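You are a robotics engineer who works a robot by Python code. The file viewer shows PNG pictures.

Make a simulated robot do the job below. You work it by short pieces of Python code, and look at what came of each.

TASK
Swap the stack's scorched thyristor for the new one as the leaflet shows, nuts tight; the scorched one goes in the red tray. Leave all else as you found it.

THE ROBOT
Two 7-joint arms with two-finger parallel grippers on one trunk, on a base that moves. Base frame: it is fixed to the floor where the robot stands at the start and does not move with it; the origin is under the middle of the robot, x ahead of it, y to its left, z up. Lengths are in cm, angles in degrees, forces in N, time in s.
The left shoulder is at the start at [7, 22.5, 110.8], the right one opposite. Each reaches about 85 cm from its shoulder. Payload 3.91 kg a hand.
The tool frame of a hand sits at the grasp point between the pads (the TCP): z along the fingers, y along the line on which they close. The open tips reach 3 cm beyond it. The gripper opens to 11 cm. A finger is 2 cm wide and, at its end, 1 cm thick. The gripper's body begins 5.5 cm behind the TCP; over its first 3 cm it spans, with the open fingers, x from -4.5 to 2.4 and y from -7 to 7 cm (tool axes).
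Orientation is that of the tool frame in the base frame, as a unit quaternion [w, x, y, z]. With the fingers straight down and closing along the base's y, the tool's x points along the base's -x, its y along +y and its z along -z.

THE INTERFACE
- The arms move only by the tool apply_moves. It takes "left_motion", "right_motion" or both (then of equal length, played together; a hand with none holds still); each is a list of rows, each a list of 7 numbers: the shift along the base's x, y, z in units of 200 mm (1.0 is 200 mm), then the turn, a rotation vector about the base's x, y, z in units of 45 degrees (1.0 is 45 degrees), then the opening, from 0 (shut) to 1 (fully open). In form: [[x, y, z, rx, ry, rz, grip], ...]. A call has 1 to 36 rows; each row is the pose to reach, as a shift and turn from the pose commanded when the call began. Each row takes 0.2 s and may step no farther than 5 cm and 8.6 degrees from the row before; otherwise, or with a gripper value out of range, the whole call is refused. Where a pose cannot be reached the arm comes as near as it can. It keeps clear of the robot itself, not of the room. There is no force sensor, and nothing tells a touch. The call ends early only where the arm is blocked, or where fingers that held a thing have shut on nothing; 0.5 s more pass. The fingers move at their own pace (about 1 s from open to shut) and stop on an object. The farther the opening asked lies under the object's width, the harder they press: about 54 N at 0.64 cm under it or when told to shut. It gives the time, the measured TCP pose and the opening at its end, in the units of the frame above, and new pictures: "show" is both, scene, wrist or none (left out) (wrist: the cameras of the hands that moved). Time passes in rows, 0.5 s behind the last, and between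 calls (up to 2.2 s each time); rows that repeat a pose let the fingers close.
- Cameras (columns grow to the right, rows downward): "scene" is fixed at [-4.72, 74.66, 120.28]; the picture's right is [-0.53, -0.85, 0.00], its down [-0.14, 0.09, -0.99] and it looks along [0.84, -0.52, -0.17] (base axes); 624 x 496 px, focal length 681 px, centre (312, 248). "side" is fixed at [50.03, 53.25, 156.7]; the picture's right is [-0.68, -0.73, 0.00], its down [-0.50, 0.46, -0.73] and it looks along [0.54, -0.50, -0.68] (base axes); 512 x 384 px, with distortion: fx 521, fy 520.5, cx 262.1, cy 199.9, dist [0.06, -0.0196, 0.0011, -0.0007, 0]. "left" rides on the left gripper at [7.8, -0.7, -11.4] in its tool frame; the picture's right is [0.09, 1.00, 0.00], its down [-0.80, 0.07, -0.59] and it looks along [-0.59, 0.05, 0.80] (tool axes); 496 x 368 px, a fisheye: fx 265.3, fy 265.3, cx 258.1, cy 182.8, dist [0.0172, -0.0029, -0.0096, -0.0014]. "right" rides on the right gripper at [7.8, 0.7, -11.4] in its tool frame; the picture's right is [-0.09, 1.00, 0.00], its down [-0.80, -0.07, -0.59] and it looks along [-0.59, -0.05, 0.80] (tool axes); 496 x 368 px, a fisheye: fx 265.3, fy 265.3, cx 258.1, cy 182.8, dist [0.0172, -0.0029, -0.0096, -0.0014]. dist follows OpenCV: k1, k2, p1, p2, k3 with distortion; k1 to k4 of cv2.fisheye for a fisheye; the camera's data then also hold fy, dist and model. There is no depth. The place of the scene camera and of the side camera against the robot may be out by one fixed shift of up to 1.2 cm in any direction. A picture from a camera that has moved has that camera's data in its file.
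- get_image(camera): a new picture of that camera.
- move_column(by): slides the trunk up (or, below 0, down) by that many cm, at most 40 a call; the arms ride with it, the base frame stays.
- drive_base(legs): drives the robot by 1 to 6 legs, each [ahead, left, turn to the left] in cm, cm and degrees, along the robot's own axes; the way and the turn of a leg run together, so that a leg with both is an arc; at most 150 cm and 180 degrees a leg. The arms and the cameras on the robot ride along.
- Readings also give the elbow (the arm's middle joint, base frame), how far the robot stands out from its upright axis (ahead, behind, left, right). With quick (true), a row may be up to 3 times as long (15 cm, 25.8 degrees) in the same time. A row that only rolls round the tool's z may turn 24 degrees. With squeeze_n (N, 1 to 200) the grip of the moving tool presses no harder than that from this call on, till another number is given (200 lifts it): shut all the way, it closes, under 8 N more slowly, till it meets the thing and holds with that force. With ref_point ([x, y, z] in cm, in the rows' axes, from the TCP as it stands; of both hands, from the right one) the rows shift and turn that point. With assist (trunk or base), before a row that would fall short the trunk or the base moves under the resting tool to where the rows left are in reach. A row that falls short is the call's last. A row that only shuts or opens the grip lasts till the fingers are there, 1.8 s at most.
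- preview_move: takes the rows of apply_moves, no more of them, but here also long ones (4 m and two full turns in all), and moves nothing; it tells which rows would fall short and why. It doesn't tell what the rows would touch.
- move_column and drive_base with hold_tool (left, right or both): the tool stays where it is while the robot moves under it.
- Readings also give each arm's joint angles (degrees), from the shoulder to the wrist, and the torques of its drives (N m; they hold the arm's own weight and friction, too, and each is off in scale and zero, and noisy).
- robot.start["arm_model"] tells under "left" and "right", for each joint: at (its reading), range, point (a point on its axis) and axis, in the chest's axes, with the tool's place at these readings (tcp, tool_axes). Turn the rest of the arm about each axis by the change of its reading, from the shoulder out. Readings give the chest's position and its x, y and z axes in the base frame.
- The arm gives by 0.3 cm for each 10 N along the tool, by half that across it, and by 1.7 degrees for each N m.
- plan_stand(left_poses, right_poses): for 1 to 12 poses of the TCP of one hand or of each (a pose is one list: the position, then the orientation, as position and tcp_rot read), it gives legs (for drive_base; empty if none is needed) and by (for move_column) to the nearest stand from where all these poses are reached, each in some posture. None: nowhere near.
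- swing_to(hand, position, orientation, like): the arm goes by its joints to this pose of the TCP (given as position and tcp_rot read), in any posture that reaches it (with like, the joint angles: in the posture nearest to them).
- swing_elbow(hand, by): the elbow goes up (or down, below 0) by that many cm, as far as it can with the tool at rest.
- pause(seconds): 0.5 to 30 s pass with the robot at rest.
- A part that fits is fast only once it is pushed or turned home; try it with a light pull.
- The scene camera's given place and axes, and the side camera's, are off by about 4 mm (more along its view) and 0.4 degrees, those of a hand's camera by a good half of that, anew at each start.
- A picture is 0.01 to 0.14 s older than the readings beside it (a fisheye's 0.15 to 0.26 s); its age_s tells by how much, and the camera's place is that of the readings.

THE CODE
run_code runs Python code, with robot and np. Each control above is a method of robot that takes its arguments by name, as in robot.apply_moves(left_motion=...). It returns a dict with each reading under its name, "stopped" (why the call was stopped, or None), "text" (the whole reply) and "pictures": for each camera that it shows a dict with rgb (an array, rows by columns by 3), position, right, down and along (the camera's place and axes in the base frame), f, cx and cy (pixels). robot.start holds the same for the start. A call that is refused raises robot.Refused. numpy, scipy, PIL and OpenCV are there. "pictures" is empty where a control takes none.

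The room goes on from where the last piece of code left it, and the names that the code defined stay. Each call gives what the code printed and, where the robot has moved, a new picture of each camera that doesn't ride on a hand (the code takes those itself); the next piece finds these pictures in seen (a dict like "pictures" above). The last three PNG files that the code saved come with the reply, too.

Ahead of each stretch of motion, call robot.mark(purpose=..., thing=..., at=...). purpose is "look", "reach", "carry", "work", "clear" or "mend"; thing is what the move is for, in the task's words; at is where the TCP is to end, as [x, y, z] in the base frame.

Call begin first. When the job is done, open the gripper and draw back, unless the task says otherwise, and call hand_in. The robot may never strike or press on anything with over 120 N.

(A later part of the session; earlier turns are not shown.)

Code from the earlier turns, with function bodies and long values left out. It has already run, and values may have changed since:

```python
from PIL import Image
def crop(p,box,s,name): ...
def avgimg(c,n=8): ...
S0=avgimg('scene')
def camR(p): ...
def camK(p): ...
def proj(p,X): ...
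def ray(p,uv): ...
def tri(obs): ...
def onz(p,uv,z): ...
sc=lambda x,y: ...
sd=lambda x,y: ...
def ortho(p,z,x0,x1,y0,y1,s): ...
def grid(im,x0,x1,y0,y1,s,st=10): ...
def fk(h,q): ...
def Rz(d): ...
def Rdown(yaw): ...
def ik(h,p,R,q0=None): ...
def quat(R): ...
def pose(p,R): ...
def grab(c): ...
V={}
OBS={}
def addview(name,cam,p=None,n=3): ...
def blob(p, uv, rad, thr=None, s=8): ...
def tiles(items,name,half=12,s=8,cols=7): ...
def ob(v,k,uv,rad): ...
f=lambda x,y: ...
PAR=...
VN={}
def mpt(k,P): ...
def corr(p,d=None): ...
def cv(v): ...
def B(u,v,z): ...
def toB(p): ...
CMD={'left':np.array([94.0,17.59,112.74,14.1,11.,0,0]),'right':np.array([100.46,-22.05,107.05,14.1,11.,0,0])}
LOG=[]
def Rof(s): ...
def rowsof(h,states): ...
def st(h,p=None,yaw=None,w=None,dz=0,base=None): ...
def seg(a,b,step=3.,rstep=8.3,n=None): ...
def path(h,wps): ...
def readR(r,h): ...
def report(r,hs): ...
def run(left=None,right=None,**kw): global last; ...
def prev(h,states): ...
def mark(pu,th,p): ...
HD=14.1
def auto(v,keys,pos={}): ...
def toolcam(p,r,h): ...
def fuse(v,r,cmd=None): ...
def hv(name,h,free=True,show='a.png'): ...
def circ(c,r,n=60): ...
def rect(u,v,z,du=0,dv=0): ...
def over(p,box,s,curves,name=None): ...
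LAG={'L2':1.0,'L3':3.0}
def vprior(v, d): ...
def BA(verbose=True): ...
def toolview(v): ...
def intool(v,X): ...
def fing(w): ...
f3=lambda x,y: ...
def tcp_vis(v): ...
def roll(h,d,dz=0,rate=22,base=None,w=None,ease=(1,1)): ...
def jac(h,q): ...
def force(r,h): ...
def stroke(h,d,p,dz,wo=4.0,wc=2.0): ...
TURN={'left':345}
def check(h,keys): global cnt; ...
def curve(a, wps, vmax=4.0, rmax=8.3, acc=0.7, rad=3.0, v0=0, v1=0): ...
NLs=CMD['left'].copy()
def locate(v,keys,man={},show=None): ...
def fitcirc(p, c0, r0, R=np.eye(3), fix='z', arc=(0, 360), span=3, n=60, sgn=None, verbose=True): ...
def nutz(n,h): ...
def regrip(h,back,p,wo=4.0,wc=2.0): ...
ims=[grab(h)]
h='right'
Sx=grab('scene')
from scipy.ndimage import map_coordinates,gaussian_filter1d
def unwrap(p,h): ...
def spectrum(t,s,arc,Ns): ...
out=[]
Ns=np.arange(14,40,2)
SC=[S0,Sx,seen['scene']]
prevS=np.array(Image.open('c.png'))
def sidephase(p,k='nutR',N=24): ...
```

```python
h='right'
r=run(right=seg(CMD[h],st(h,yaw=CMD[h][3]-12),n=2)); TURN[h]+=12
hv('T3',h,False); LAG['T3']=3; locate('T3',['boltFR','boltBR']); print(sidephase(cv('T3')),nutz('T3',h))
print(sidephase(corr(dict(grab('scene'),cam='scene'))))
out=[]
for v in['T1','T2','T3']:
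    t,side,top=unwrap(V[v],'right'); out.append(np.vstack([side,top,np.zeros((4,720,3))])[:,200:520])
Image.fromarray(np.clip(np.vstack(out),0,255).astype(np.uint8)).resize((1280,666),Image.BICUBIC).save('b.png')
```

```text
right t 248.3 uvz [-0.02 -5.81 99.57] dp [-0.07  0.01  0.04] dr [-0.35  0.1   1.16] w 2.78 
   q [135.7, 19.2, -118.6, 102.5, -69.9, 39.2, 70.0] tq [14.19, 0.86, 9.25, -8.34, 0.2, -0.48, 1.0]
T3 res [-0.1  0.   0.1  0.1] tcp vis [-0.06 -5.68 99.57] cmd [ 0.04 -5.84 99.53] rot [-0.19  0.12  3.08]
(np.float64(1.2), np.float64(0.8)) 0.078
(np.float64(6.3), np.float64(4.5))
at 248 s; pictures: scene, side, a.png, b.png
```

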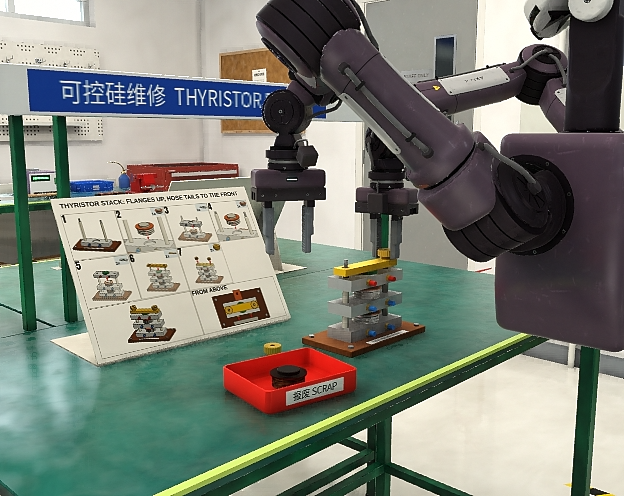

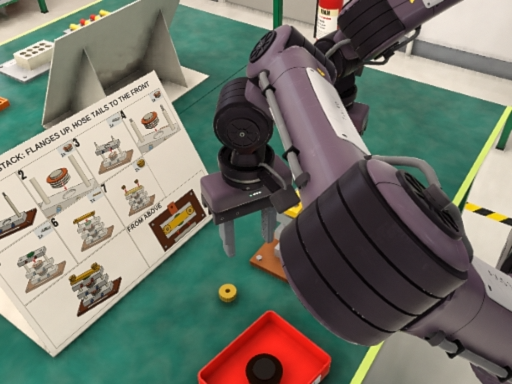

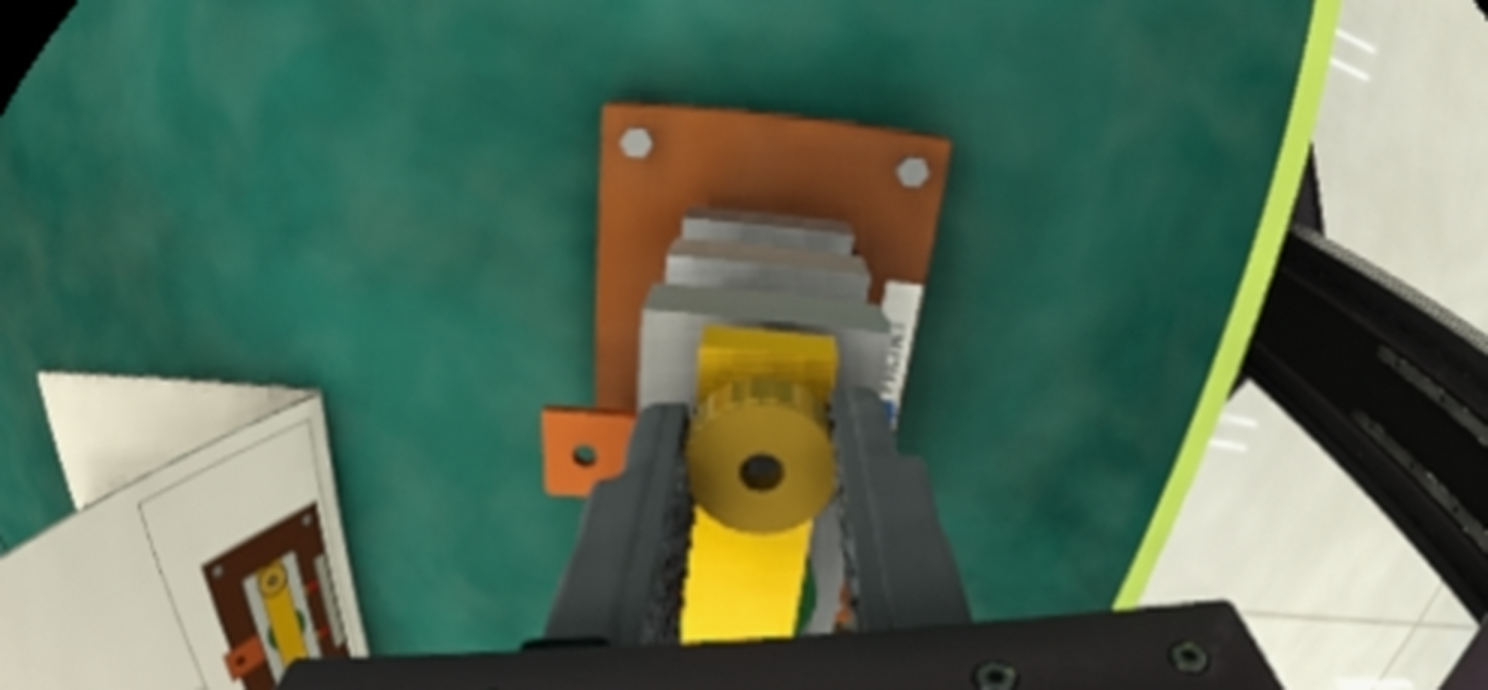

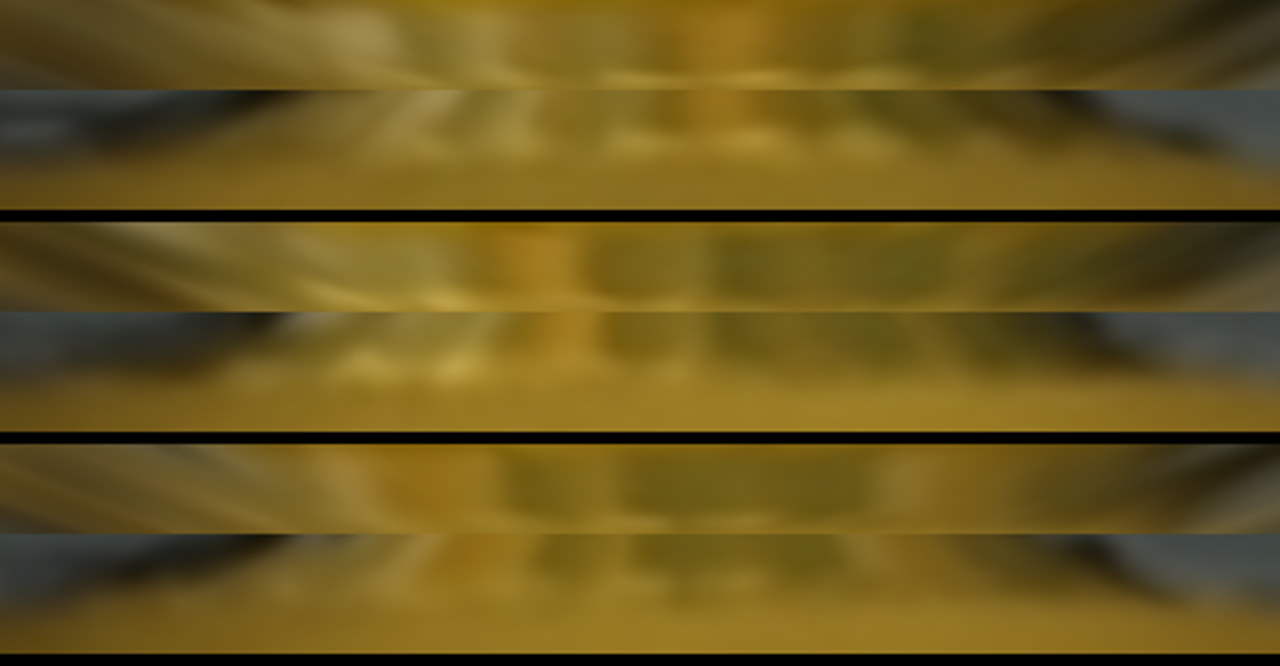

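```python
h='right'; o=st(h,w=5); REST=B(0,-21,107); mark('clear','right nut',REST)
rr=[o]+curve(o,[st(h,dz=5,base=o),st(h,REST,HD+30,w=8)],acc=.7,rad=2.5)
e=st('left',base=NLs,w=4.8,dz=0); e[2]=85.33
rl=[CMD['left'].copy()]+curve(CMD['left'],[st('left',base=e,dz=7),e],acc=.5,rad=4)
mark('reach','left nut',e)
r=run(left=rl,right=rr); hv('L30','left')
for v in['L10','L11','L30']: print(v,blob(V[v],f3(779,472),10)); fitcirc(toolview(v),[0,0,1.65],1.5,arc=(100,260),span=4)
Image.fromarray(np.hstack([over(p,(320,235,410,315),8,[]) for p in(S0,grab('scene'))])).save('c.png')
```

```text
left t 252.2 uvz [ 4.86 19.05 85.19] dp [-0.18  0.05 -0.14] dr [ 0.15  0.21 -0.08] w 4.9 
   q [118.3, 32.0, -127.9, 99.0, -64.9, 20.0, 123.3] tq [12.51, -1.16, 4.72, -2.92, -0.06, 0.07, -0.04]
right t 252.2 uvz [  0.01 -21.09 107.1 ] dp [ 0.03 -0.08  0.1 ] dr [0.32 0.13 0.21] w 7.83 
   q [153.6, 34.5, -133.8, 103.1, -80.2, 47.0, 112.4] tq [12.48, -2.22, 8.68, -7.5, -0.03, 0.04, -0.01]
L10 [259.796 156.838]
circle [0.009 0.009 1.65 ] 1.479 med 0.11
L11 [259.765 156.812]
circle [-0.006  0.013  1.65 ] 1.468 med 0.11
L30 [261.559 158.879]
circle [-0.116  0.127  1.65 ] 1.501 med 0.1
at 252 s; pictures: scene, side, a.png, c.png
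```

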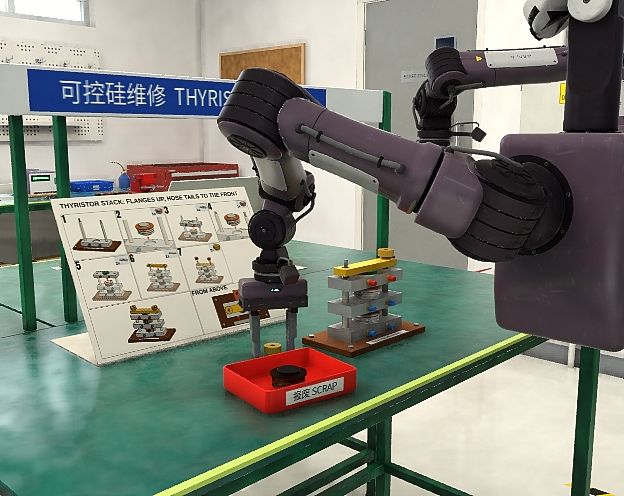

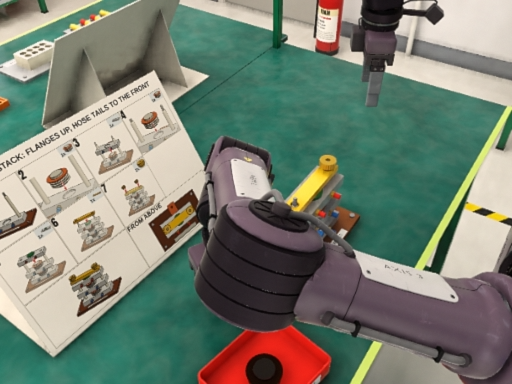

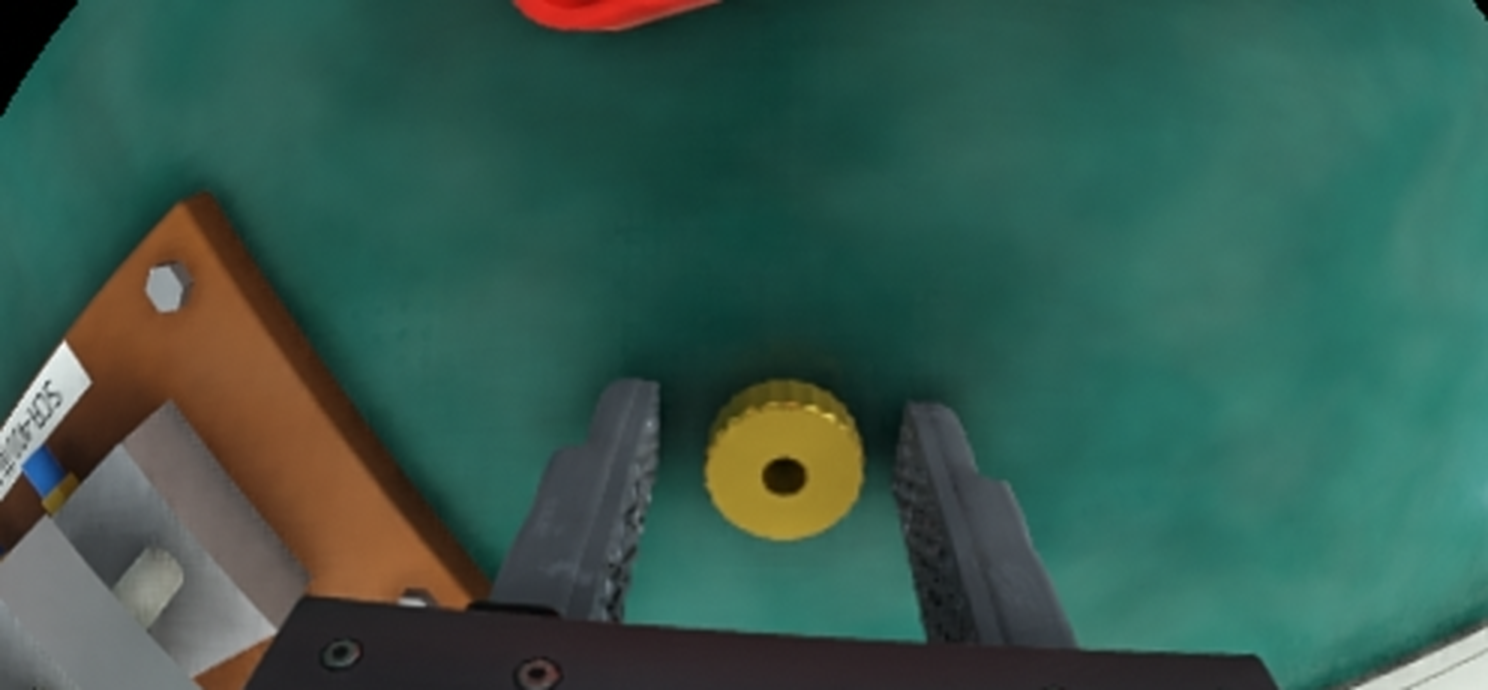

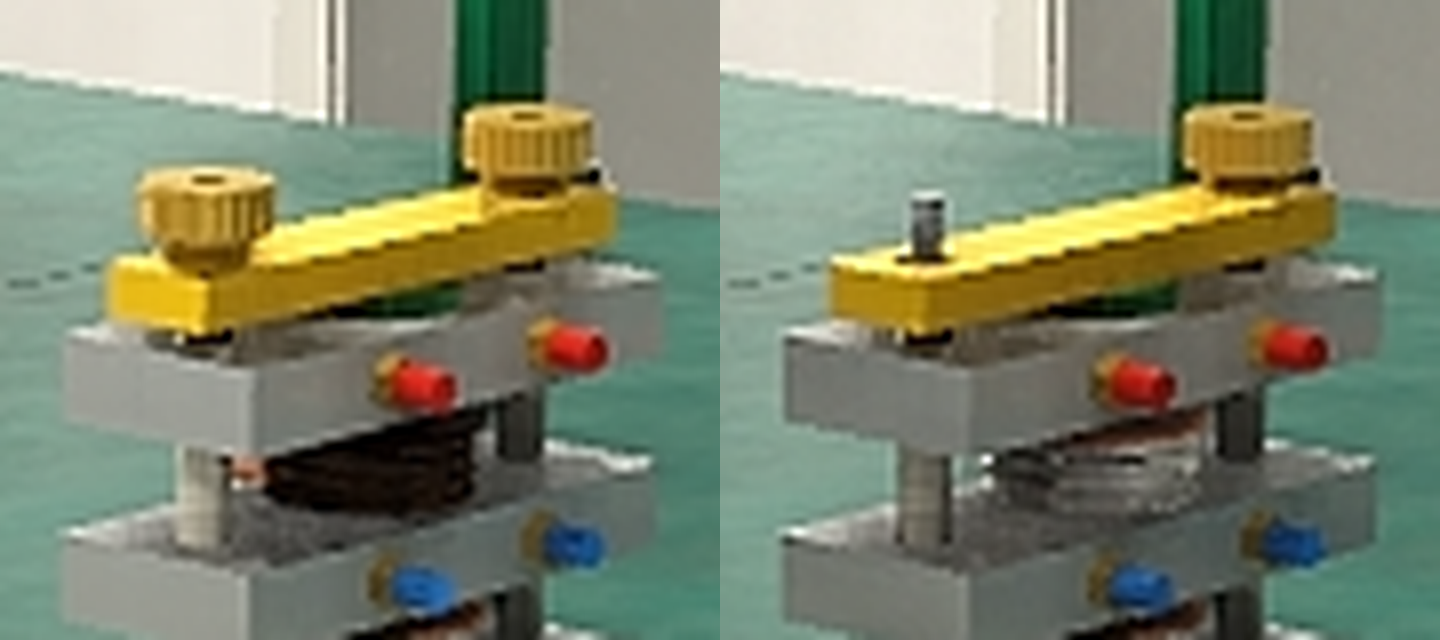

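```python
h='left'; g=st(h,w=2.0); mark('carry','left nut',B(0,5.81,100.1))
pL=V['L10']['cmd'][:3].copy(); print(toB(pL),toB(tcp_vis('L10')[0])); pL[2]=101.65
e=st(h,pL,HD-3,base=g)
rows=[g]+curve(g,[st(h,B(5,19,103.2),HD-18,base=g),st(h,dz=2,base=e),e],acc=.4,rad=[6,1.2]); print(len(rows))
r=run(left=rows+[e]); hv('L31',h); LAG['L31']=.4; locate('L31',['boltFR','boltFL','nutR'])
c,_=fitcirc(toolview('L31'),[0,0,1.62],1.5,arc=(100,260),span=4); t,R=tcp_vis('L31'); print('nut bottom',toB(t+R@(c+[0,0,2])))
crop(grab('scene'),(312,222,382,292),12,'c.png')
```

```text
[  0.121   5.729 100.518] [ -0.044   5.84  100.476]
19
left t 257.0 uvz [ -0.06   5.75 101.58] dp [-0.18 -0.03 -0.07] dr [0.08 0.35 0.26] w 2.72 
   q [136.1, 16.1, -115.5, 98.9, -72.6, 41.8, 166.3] tq [11.3, 1.72, 3.97, -6.49, -0.13, 0.15, -0.13]
L31 res [ 0.  0.  0. -0. -0. -0.] tcp vis [ -0.04   5.75 101.59] cmd [  0.12   5.73 101.65] rot [0.04 0.34 0.18]
circle [-0.069  0.011  1.62 ] 1.444 med 0.1
nut bottom [ 0.012  5.768 97.971]
at 257 s; pictures: scene, side, a.png, c.png
```

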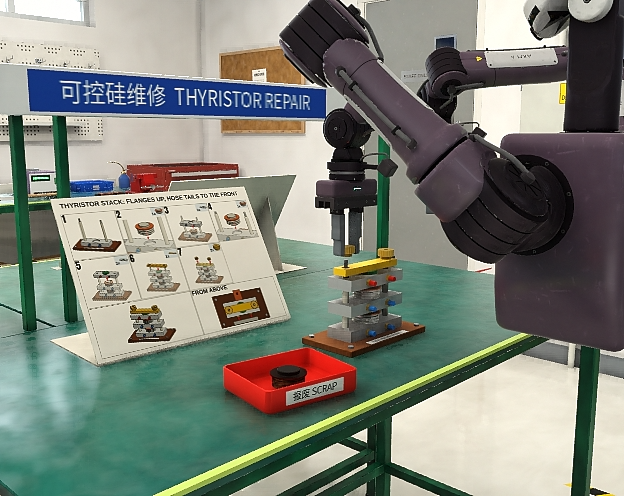

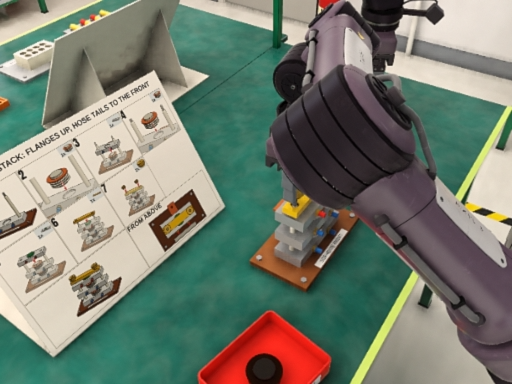

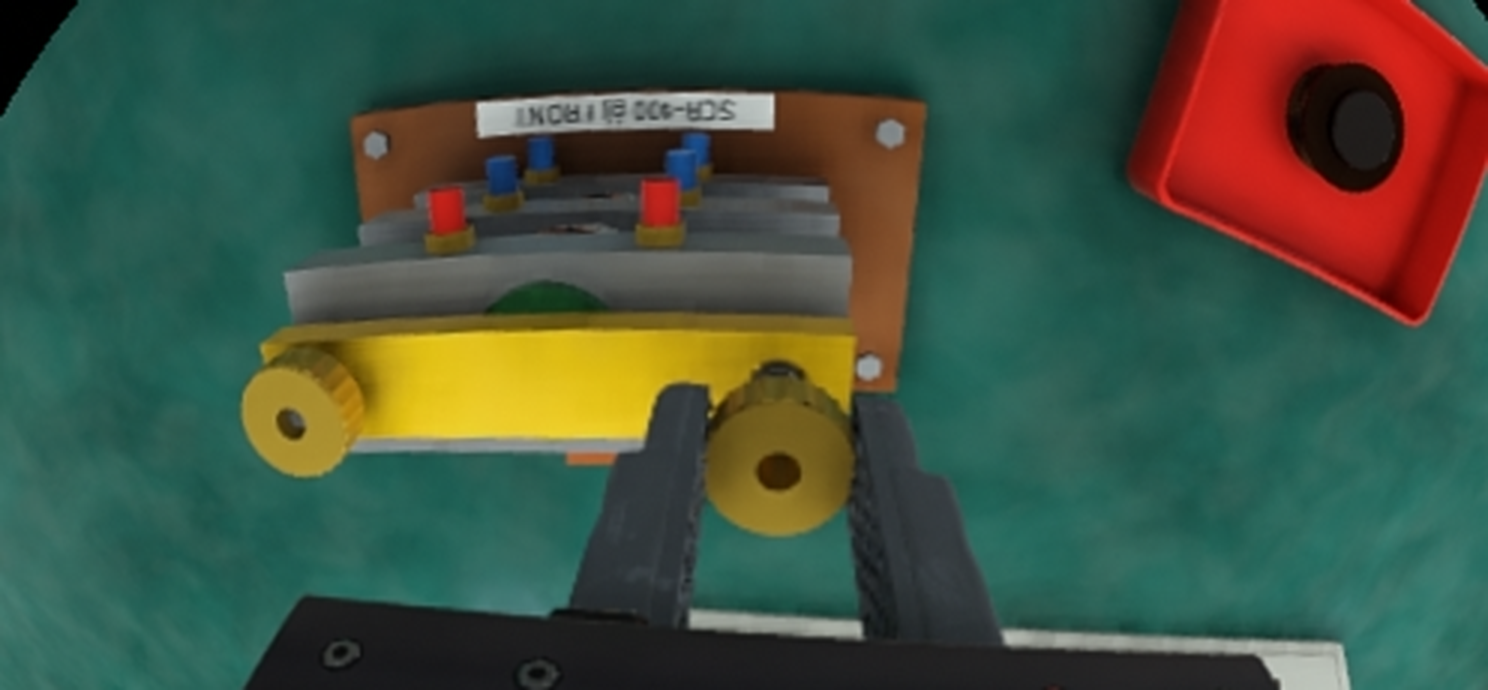

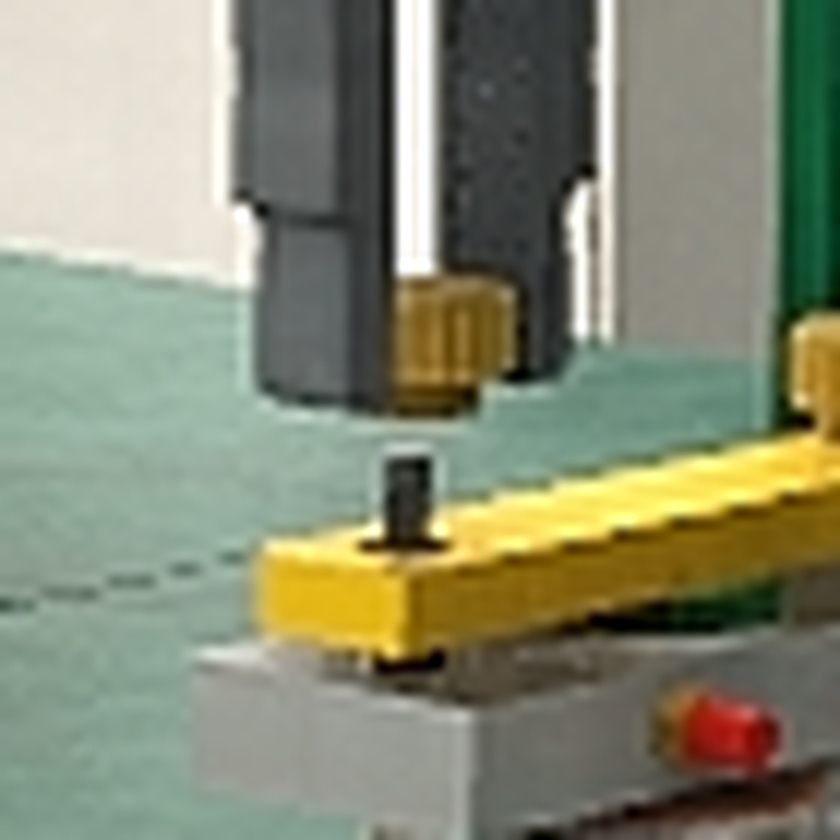

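```python
h='left'
rows=curve(CMD[h],[st(h,B(.12,5.77,101.25)),st(h,B(.12,5.77,100.05))],vmax=.4,acc=.15,rad=.2)
r=run(left=rows); d,n=check(h,['boltFR','boltFL','nutR']); z0=tcp_vis(n)[0][2]; print(d,blob(V[n],f3(779,474),10),blob(V['L31'],f3(779,474),10),nutz(n,h))
if d[2]<.35:
    mark('work','left nut',B(0,5.81,99.65))
    r=run(left=roll(h,-340,-.16,rate=20)); TURN[h]=340
    d,n=check(h,['boltFR','boltFL','nutR']); print(d,tcp_vis(n)[0][2]-z0,blob(V[n],f3(779,474),10),nutz(n,h))
crop(grab('scene'),(312,222,382,292),12,'c.png')
```

```text
left t 258.5 uvz [  0.01   5.87 100.04] dp [-0.13  0.07 -0.01] dr [-0.03  0.34  0.26] w 2.73 
   q [134.3, 16.4, -115.6, 99.8, -71.6, 39.7, 167.3] tq [10.67, 1.0, 4.48, -6.52, 0.11, -0.09, -0.11]
L105 res [ 0.1  0.   0.1 -0.1 -0.1  0.1] tcp vis [  0.01   5.79 100.18] cmd [  0.12   5.77 100.05] rot [0.03 0.23 0.21]
F [ 6.4 -4.3 -1.1  1.3  1.2 -0.1]
[-0.115 -0.006  0.126] [259.613 157.218] [259.59  157.209] 0.619
left t 262.7 uvz [-0.06  5.89 99.82] dp [-0.2   0.07 -0.07] dr [-0.03  0.11  0.11] w 2.72 
   q [149.1, 9.0, -134.1, 104.3, -44.7, 49.0, -160.6] tq [9.13, 1.69, 1.5, -5.46, -0.25, 0.44, -0.07]
L106 res [ 0.7 -0.1 -0.5 -0.2 -0.1  0.2] tcp vis [-0.13  5.72 99.64] cmd [ 0.12  5.77 99.89] rot [-0.43  0.41  0.79]
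F [-1.2  1.8 -5.4  0.1  0.2 -0.1]
[-0.231 -0.11  -0.251] -0.5363845068685436 [259.722 157.042] -0.236
at 263 s; pictures: scene, side, a.png, c.png
```

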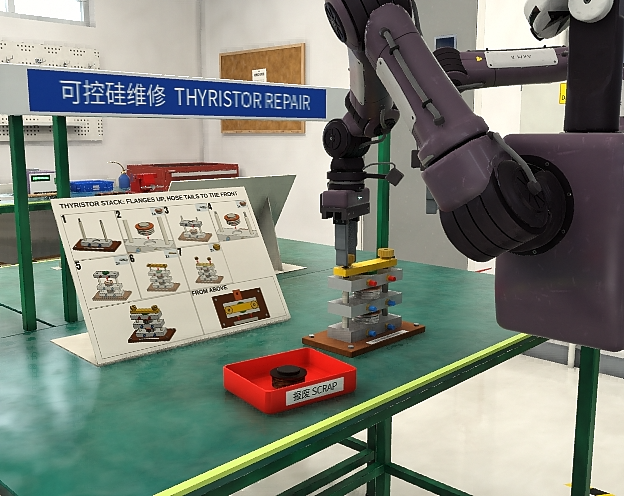

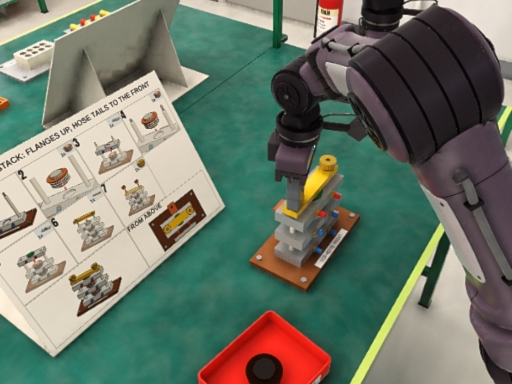

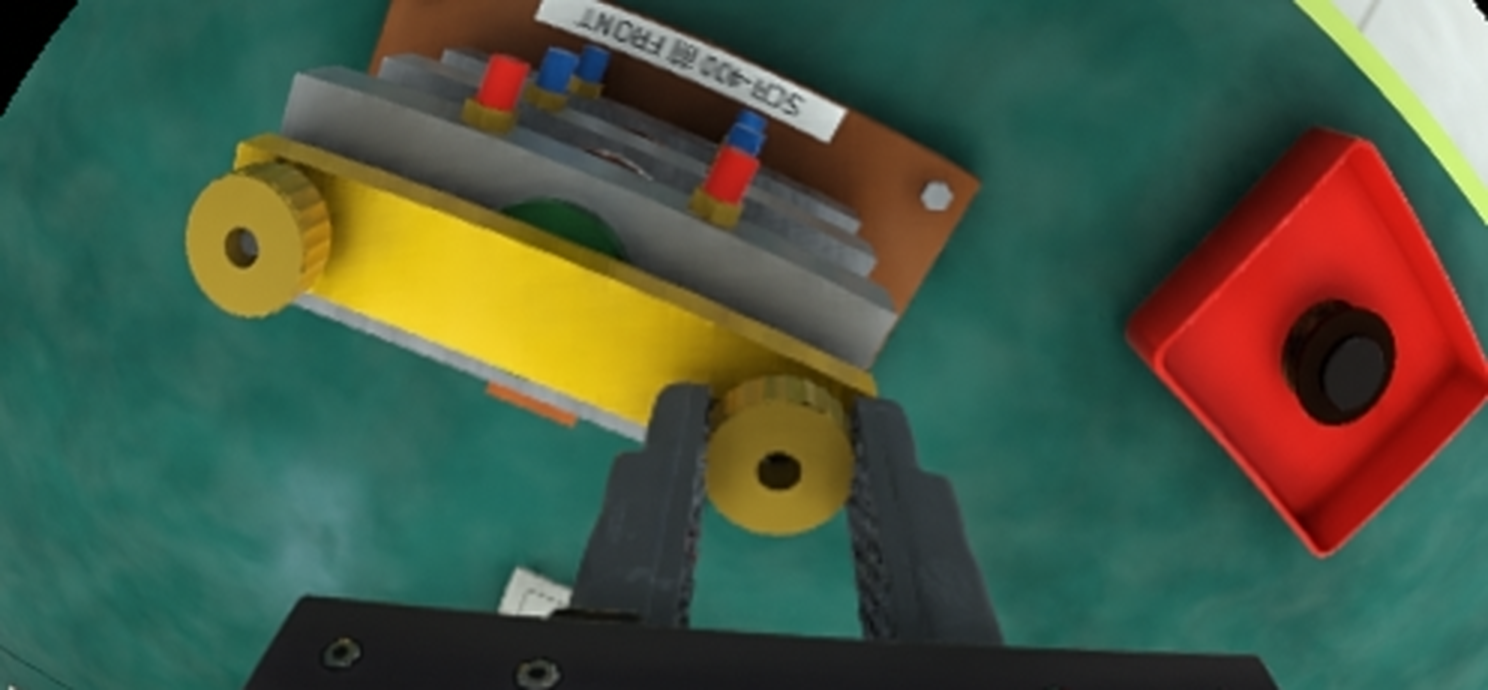

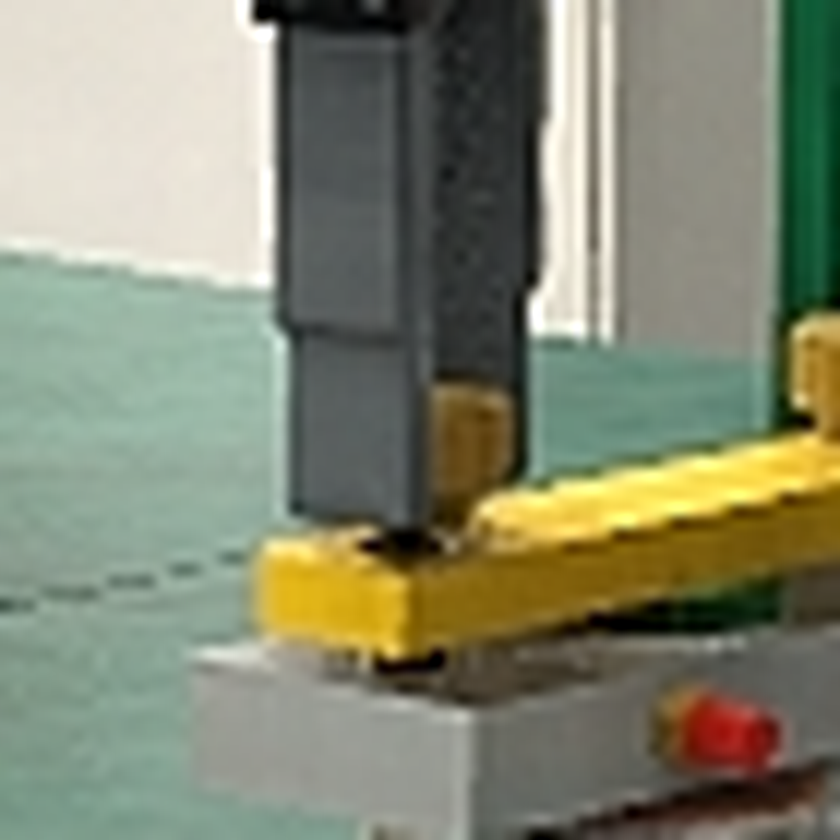

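```python
h='left'; VN['L106']=np.zeros(6); locate('L106',['boltFL','nutR']); print(nutz('L106',h))
assert tcp_vis('L106')[0][2]<100.08
for i in range(3):
    z=100.2-.125*TURN[h]/360
    r=run(left=stroke(h,-340,B(.13,5.76,z),-.14)); TURN[h]+=340
    d,n=check(h,['nutR','boltFL']); print(TURN,d,'above home',nutz(n,h))
    if abs(r[h+'_joint torques'][6])>.35: break
Image.fromarray(np.hstack([over(p,(320,235,410,315),8,[]) for p in(S0,grab('scene'))])).save('c.png')
```

```text
L106 res [-0.1 -0.1  0.1 -0. ] tcp vis [-0.19  5.71 99.66] cmd [ 0.12  5.77 99.89] rot [-0.32  0.09  1.28]
-0.292
left t 271.1 uvz [-0.04  5.89 99.86] dp [-0.19  0.08 -0.08] dr [ 0.14 -0.08  0.11] w 2.78 
   q [149.9, 8.1, -135.1, 104.5, -43.0, 49.3, -159.6] tq [9.23, 1.53, 2.25, -6.06, 0.73, 0.4, -0.09]
L107 res [-0.1  0.   0.   0. ] tcp vis [ -0.02   5.8  100.02] cmd [ 0.13  5.76 99.94] rot [ 0.19 -0.22  0.78]
F [-0.4 -1.2 -5.9 -0.4  0.3 -0.2]
{'left': 680, 'right': 1487} [-0.152  0.007  0.077] above home 0.224
left t 279.7 uvz [-0.04  5.73 99.8 ] dp [-0.15 -0.07 -0.02] dr [-0.06  0.22 -0.14] w 2.79 
   q [148.8, 8.9, -134.1, 104.2, -44.8, 49.0, -160.8] tq [8.83, 1.88, 1.64, -6.86, 0.28, -0.42, -0.06]
L108 res [-0.  0.  0.  0.] tcp vis [-0.09  5.79 99.84] cmd [ 0.13  5.76 99.82] rot [-0.15  0.08  2.15]
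F [ 3.4 -0.4 -7.2 -0.1  0.2 -0.1]
{'left': 1020, 'right': 1487} [-0.218 -0.026  0.017] above home 0.117
left t 288.4 uvz [-0.02  5.81 99.77] dp [-0.15  0.01  0.06] dr [-0.14  0.08 -0.5 ] w 2.75 
   q [150.0, 8.0, -135.5, 104.6, -42.2, 49.4, -159.9] tq [8.71, 1.01, 1.92, -4.76, 0.41, 0.93, -0.09]
L109 res [-0.  0.  0.  0.] tcp vis [-0.01  5.8  99.82] cmd [ 0.13  5.76 99.71] rot [ 0.03 -0.    0.27]
F [-2.8 -0.3 -6.6 -0.1  0.4 -0.2]
{'left': 1360, 'right': 1487} [-0.147  0.     0.112] above home -0.035
at 288 s; pictures: scene, side, a.png, c.png
```

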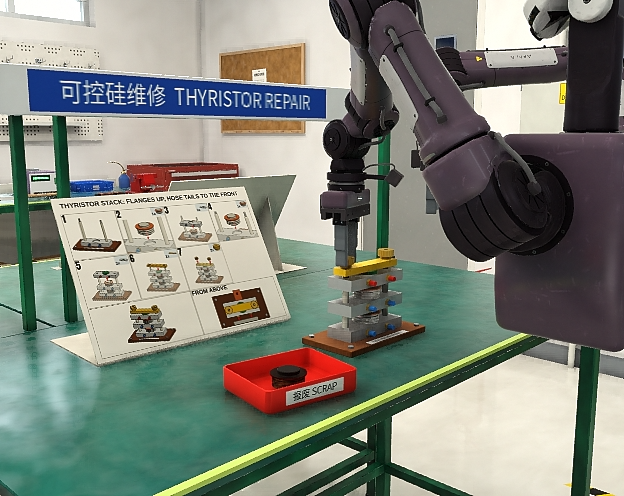

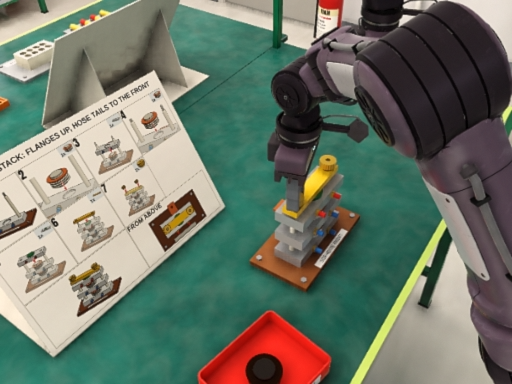

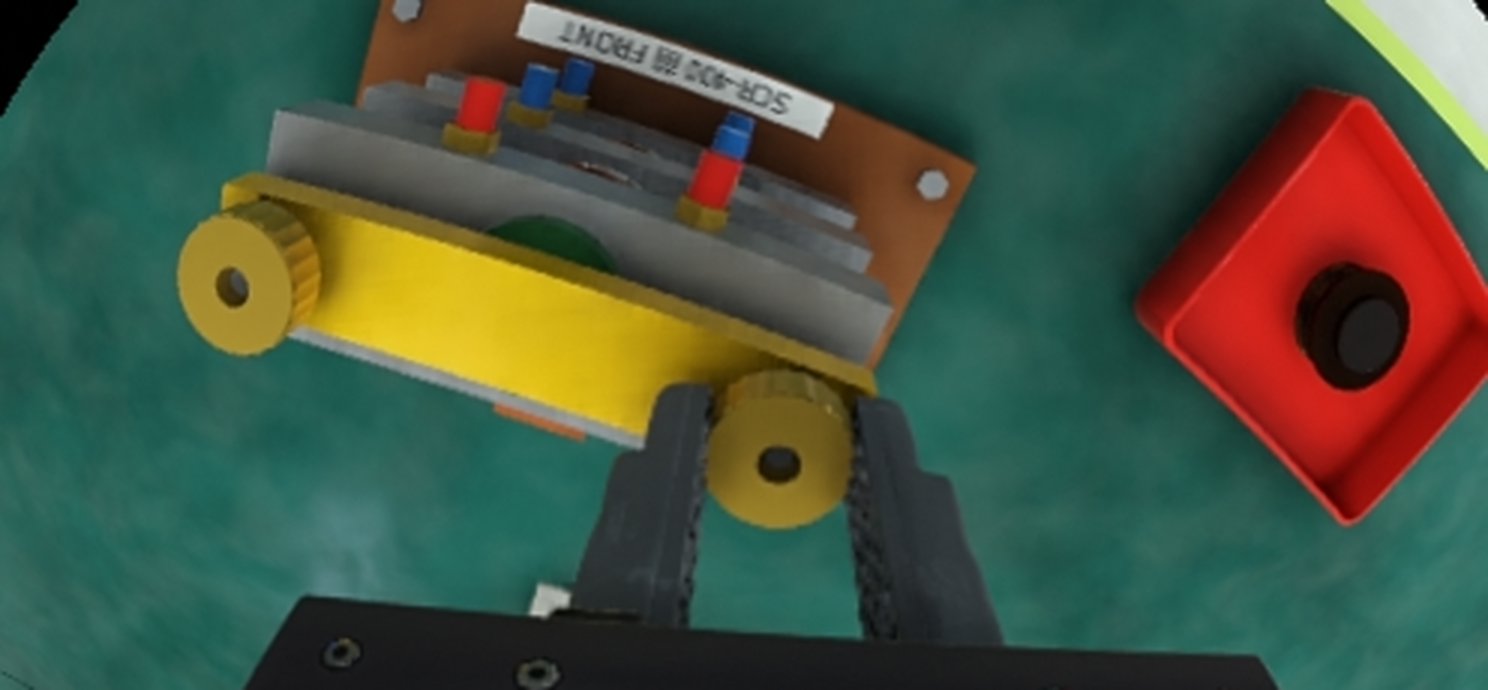

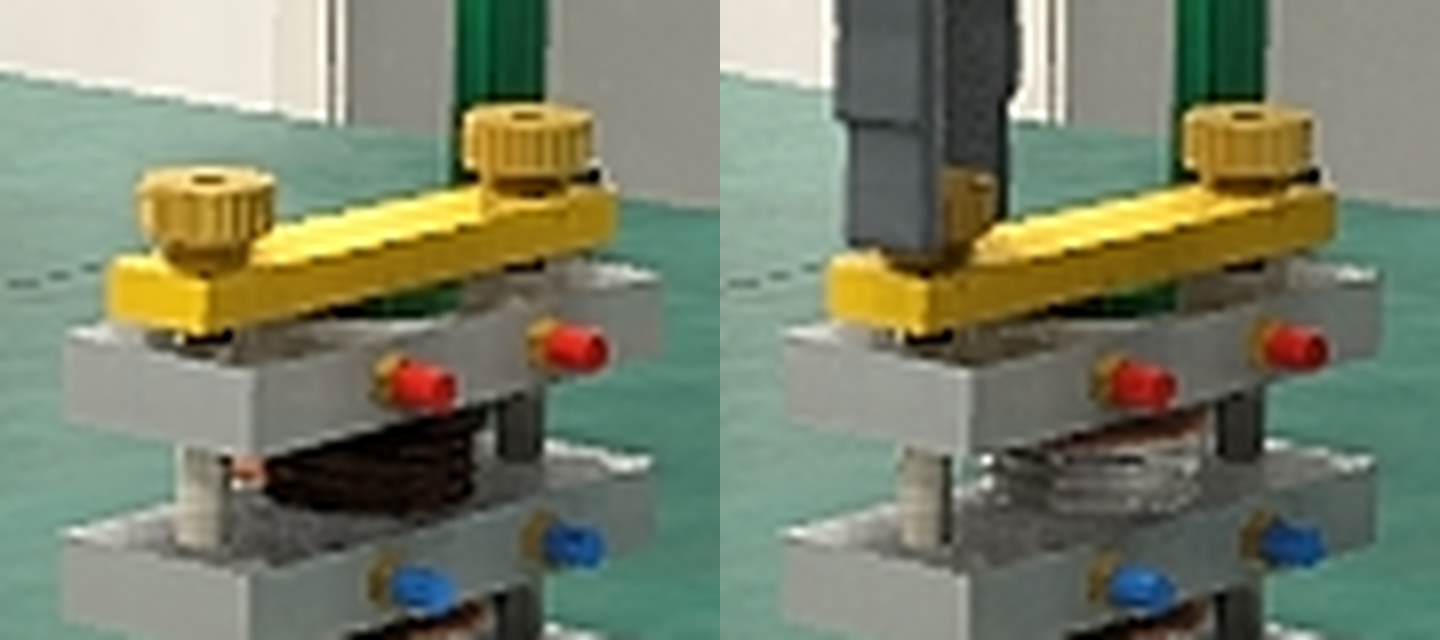

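```python
h='left'
rows=regrip(h,190,B(.13,5.77,99.62)); rows+=roll(h,-90,-.03,base=rows[-1],rate=14,ease=(1,0)); TURN[h]+=90
r=run(left=rows); sA=grab('scene'); print(sidephase(cv('S0'),'nutL'),sidephase(corr(dict(sA,cam='scene')),'nutL'))
r=run(left=seg(CMD[h],st(h,yaw=CMD[h][3]-22,),n=3)); TURN[h]+=22; sB=grab('scene'); print(sidephase(corr(dict(sB,cam='scene')),'nutL'))
hv('L110',h,False)
Image.fromarray(np.hstack([over(p,(328,248,364,282),14,[]) for p in(S0,sA,sB)])).save('c.png')
```

```text
left t 294.2 uvz [-0.04  5.91 99.43] dp [-0.2   0.09 -0.16] dr [0.2  0.16 0.38] w 2.76 
   q [143.9, 12.0, -127.9, 103.2, -54.8, 45.6, -65.0] tq [10.5, 0.88, 3.97, -7.09, 0.87, 0.47, -0.4]
(np.float64(4.8), np.float64(3.0)) (np.float64(4.5), np.float64(-5.7))
left t 295.1 uvz [ 0.02  5.78 99.44] dp [-0.11 -0.02 -0.15] dr [ 0.09 -0.07  0.12] w 2.81 
   q [145.2, 11.2, -129.7, 103.6, -51.8, 46.3, -85.8] tq [10.77, 1.35, 3.89, -6.46, 0.51, 0.59, -0.25]
(np.float64(7.0), np.float64(-5.9))
at 295 s; pictures: scene, side, a.png, c.png
```

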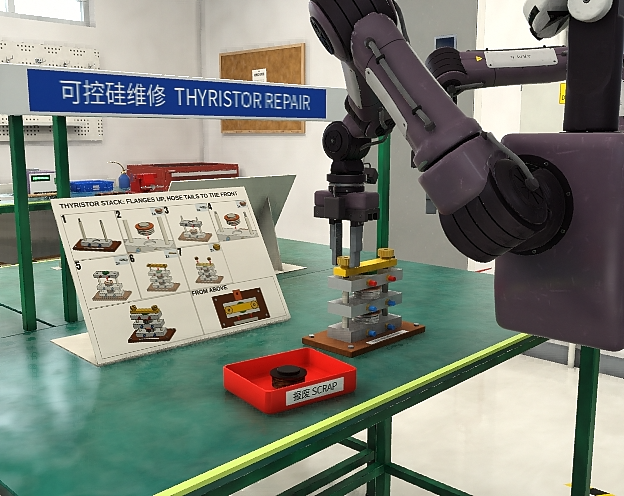

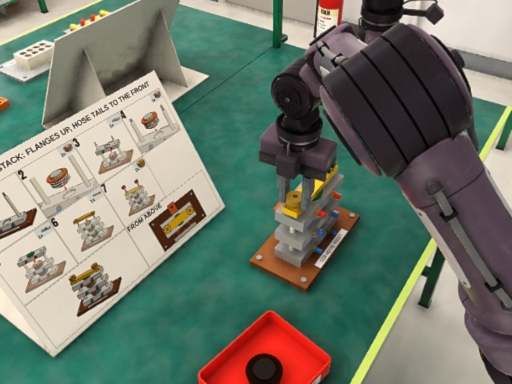

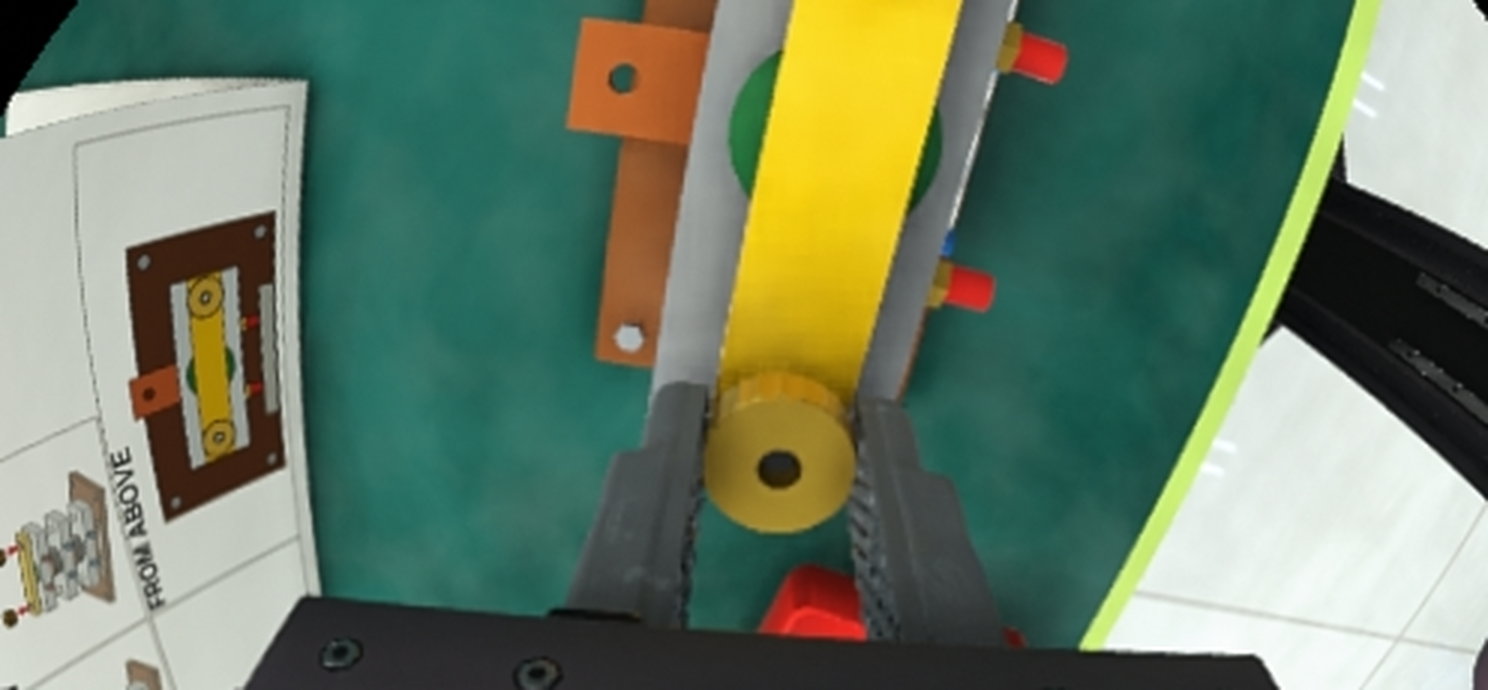

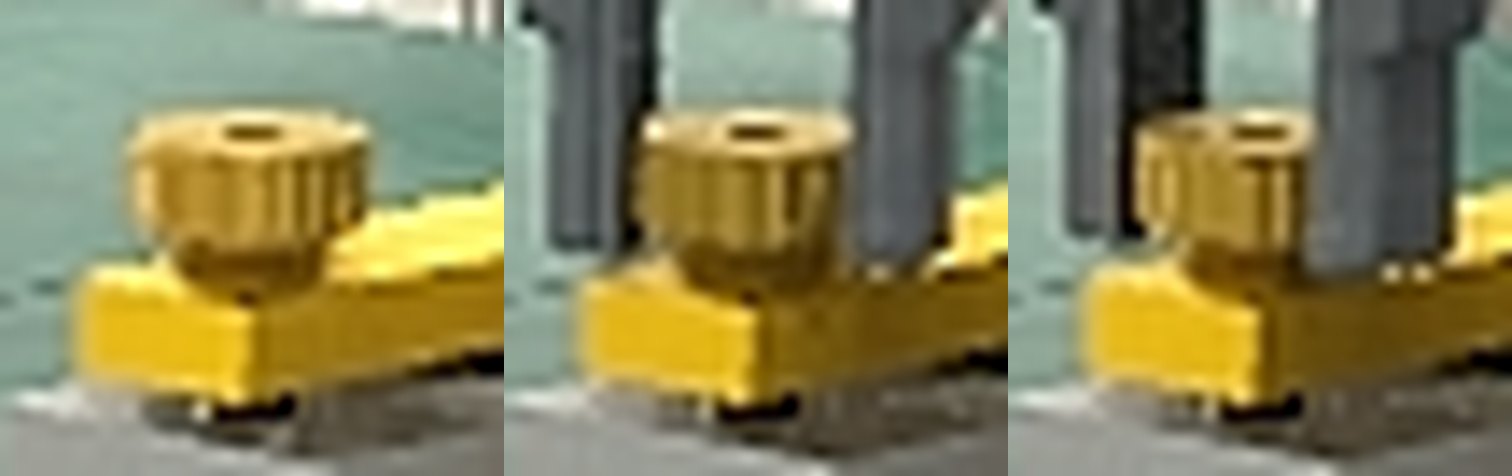

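```python
h='left'; o=st(h,w=5); RESTL=B(3.5,17,112); mark('clear','left nut',RESTL)
r=run(left=[o]+curve(o,[st(h,dz=5,base=o),st(h,RESTL,w=9)],acc=.7,rad=2.5))
Sf=grab('scene'); Df=grab('side'); Rf=grab('right')
Image.fromarray(np.hstack([over(p,(295,235,435,365),6,[]) for p in(S0,Sf)])).save('a.png')
Image.fromarray(np.hstack([over(p,(40,170,440,430),2,[]) for p in(S0,Sf)])).save('b.png')
crop(Rf,(0,0,496,230),3,'c.png')
print([sidephase(corr(dict(Sf,cam='scene')),k) for k in('nutL','nutR')])
```

```text
left t 298.5 uvz [  3.45  17.01 111.95] dp [-0.05 -0.   -0.05] dr [-0.11 -0.35 -0.14] w 9.03 
   q [157.2, 15.1, -140.9, 90.2, -69.6, 62.5, -118.7] tq [9.7, -0.6, 1.85, -7.81, 0.09, 0.08, -0.06]
[(np.float64(2.5), np.float64(-5.8)), (np.float64(2.3), np.float64(4.0))]
at 298 s; pictures: scene, side, a.png, b.png, c.png
```

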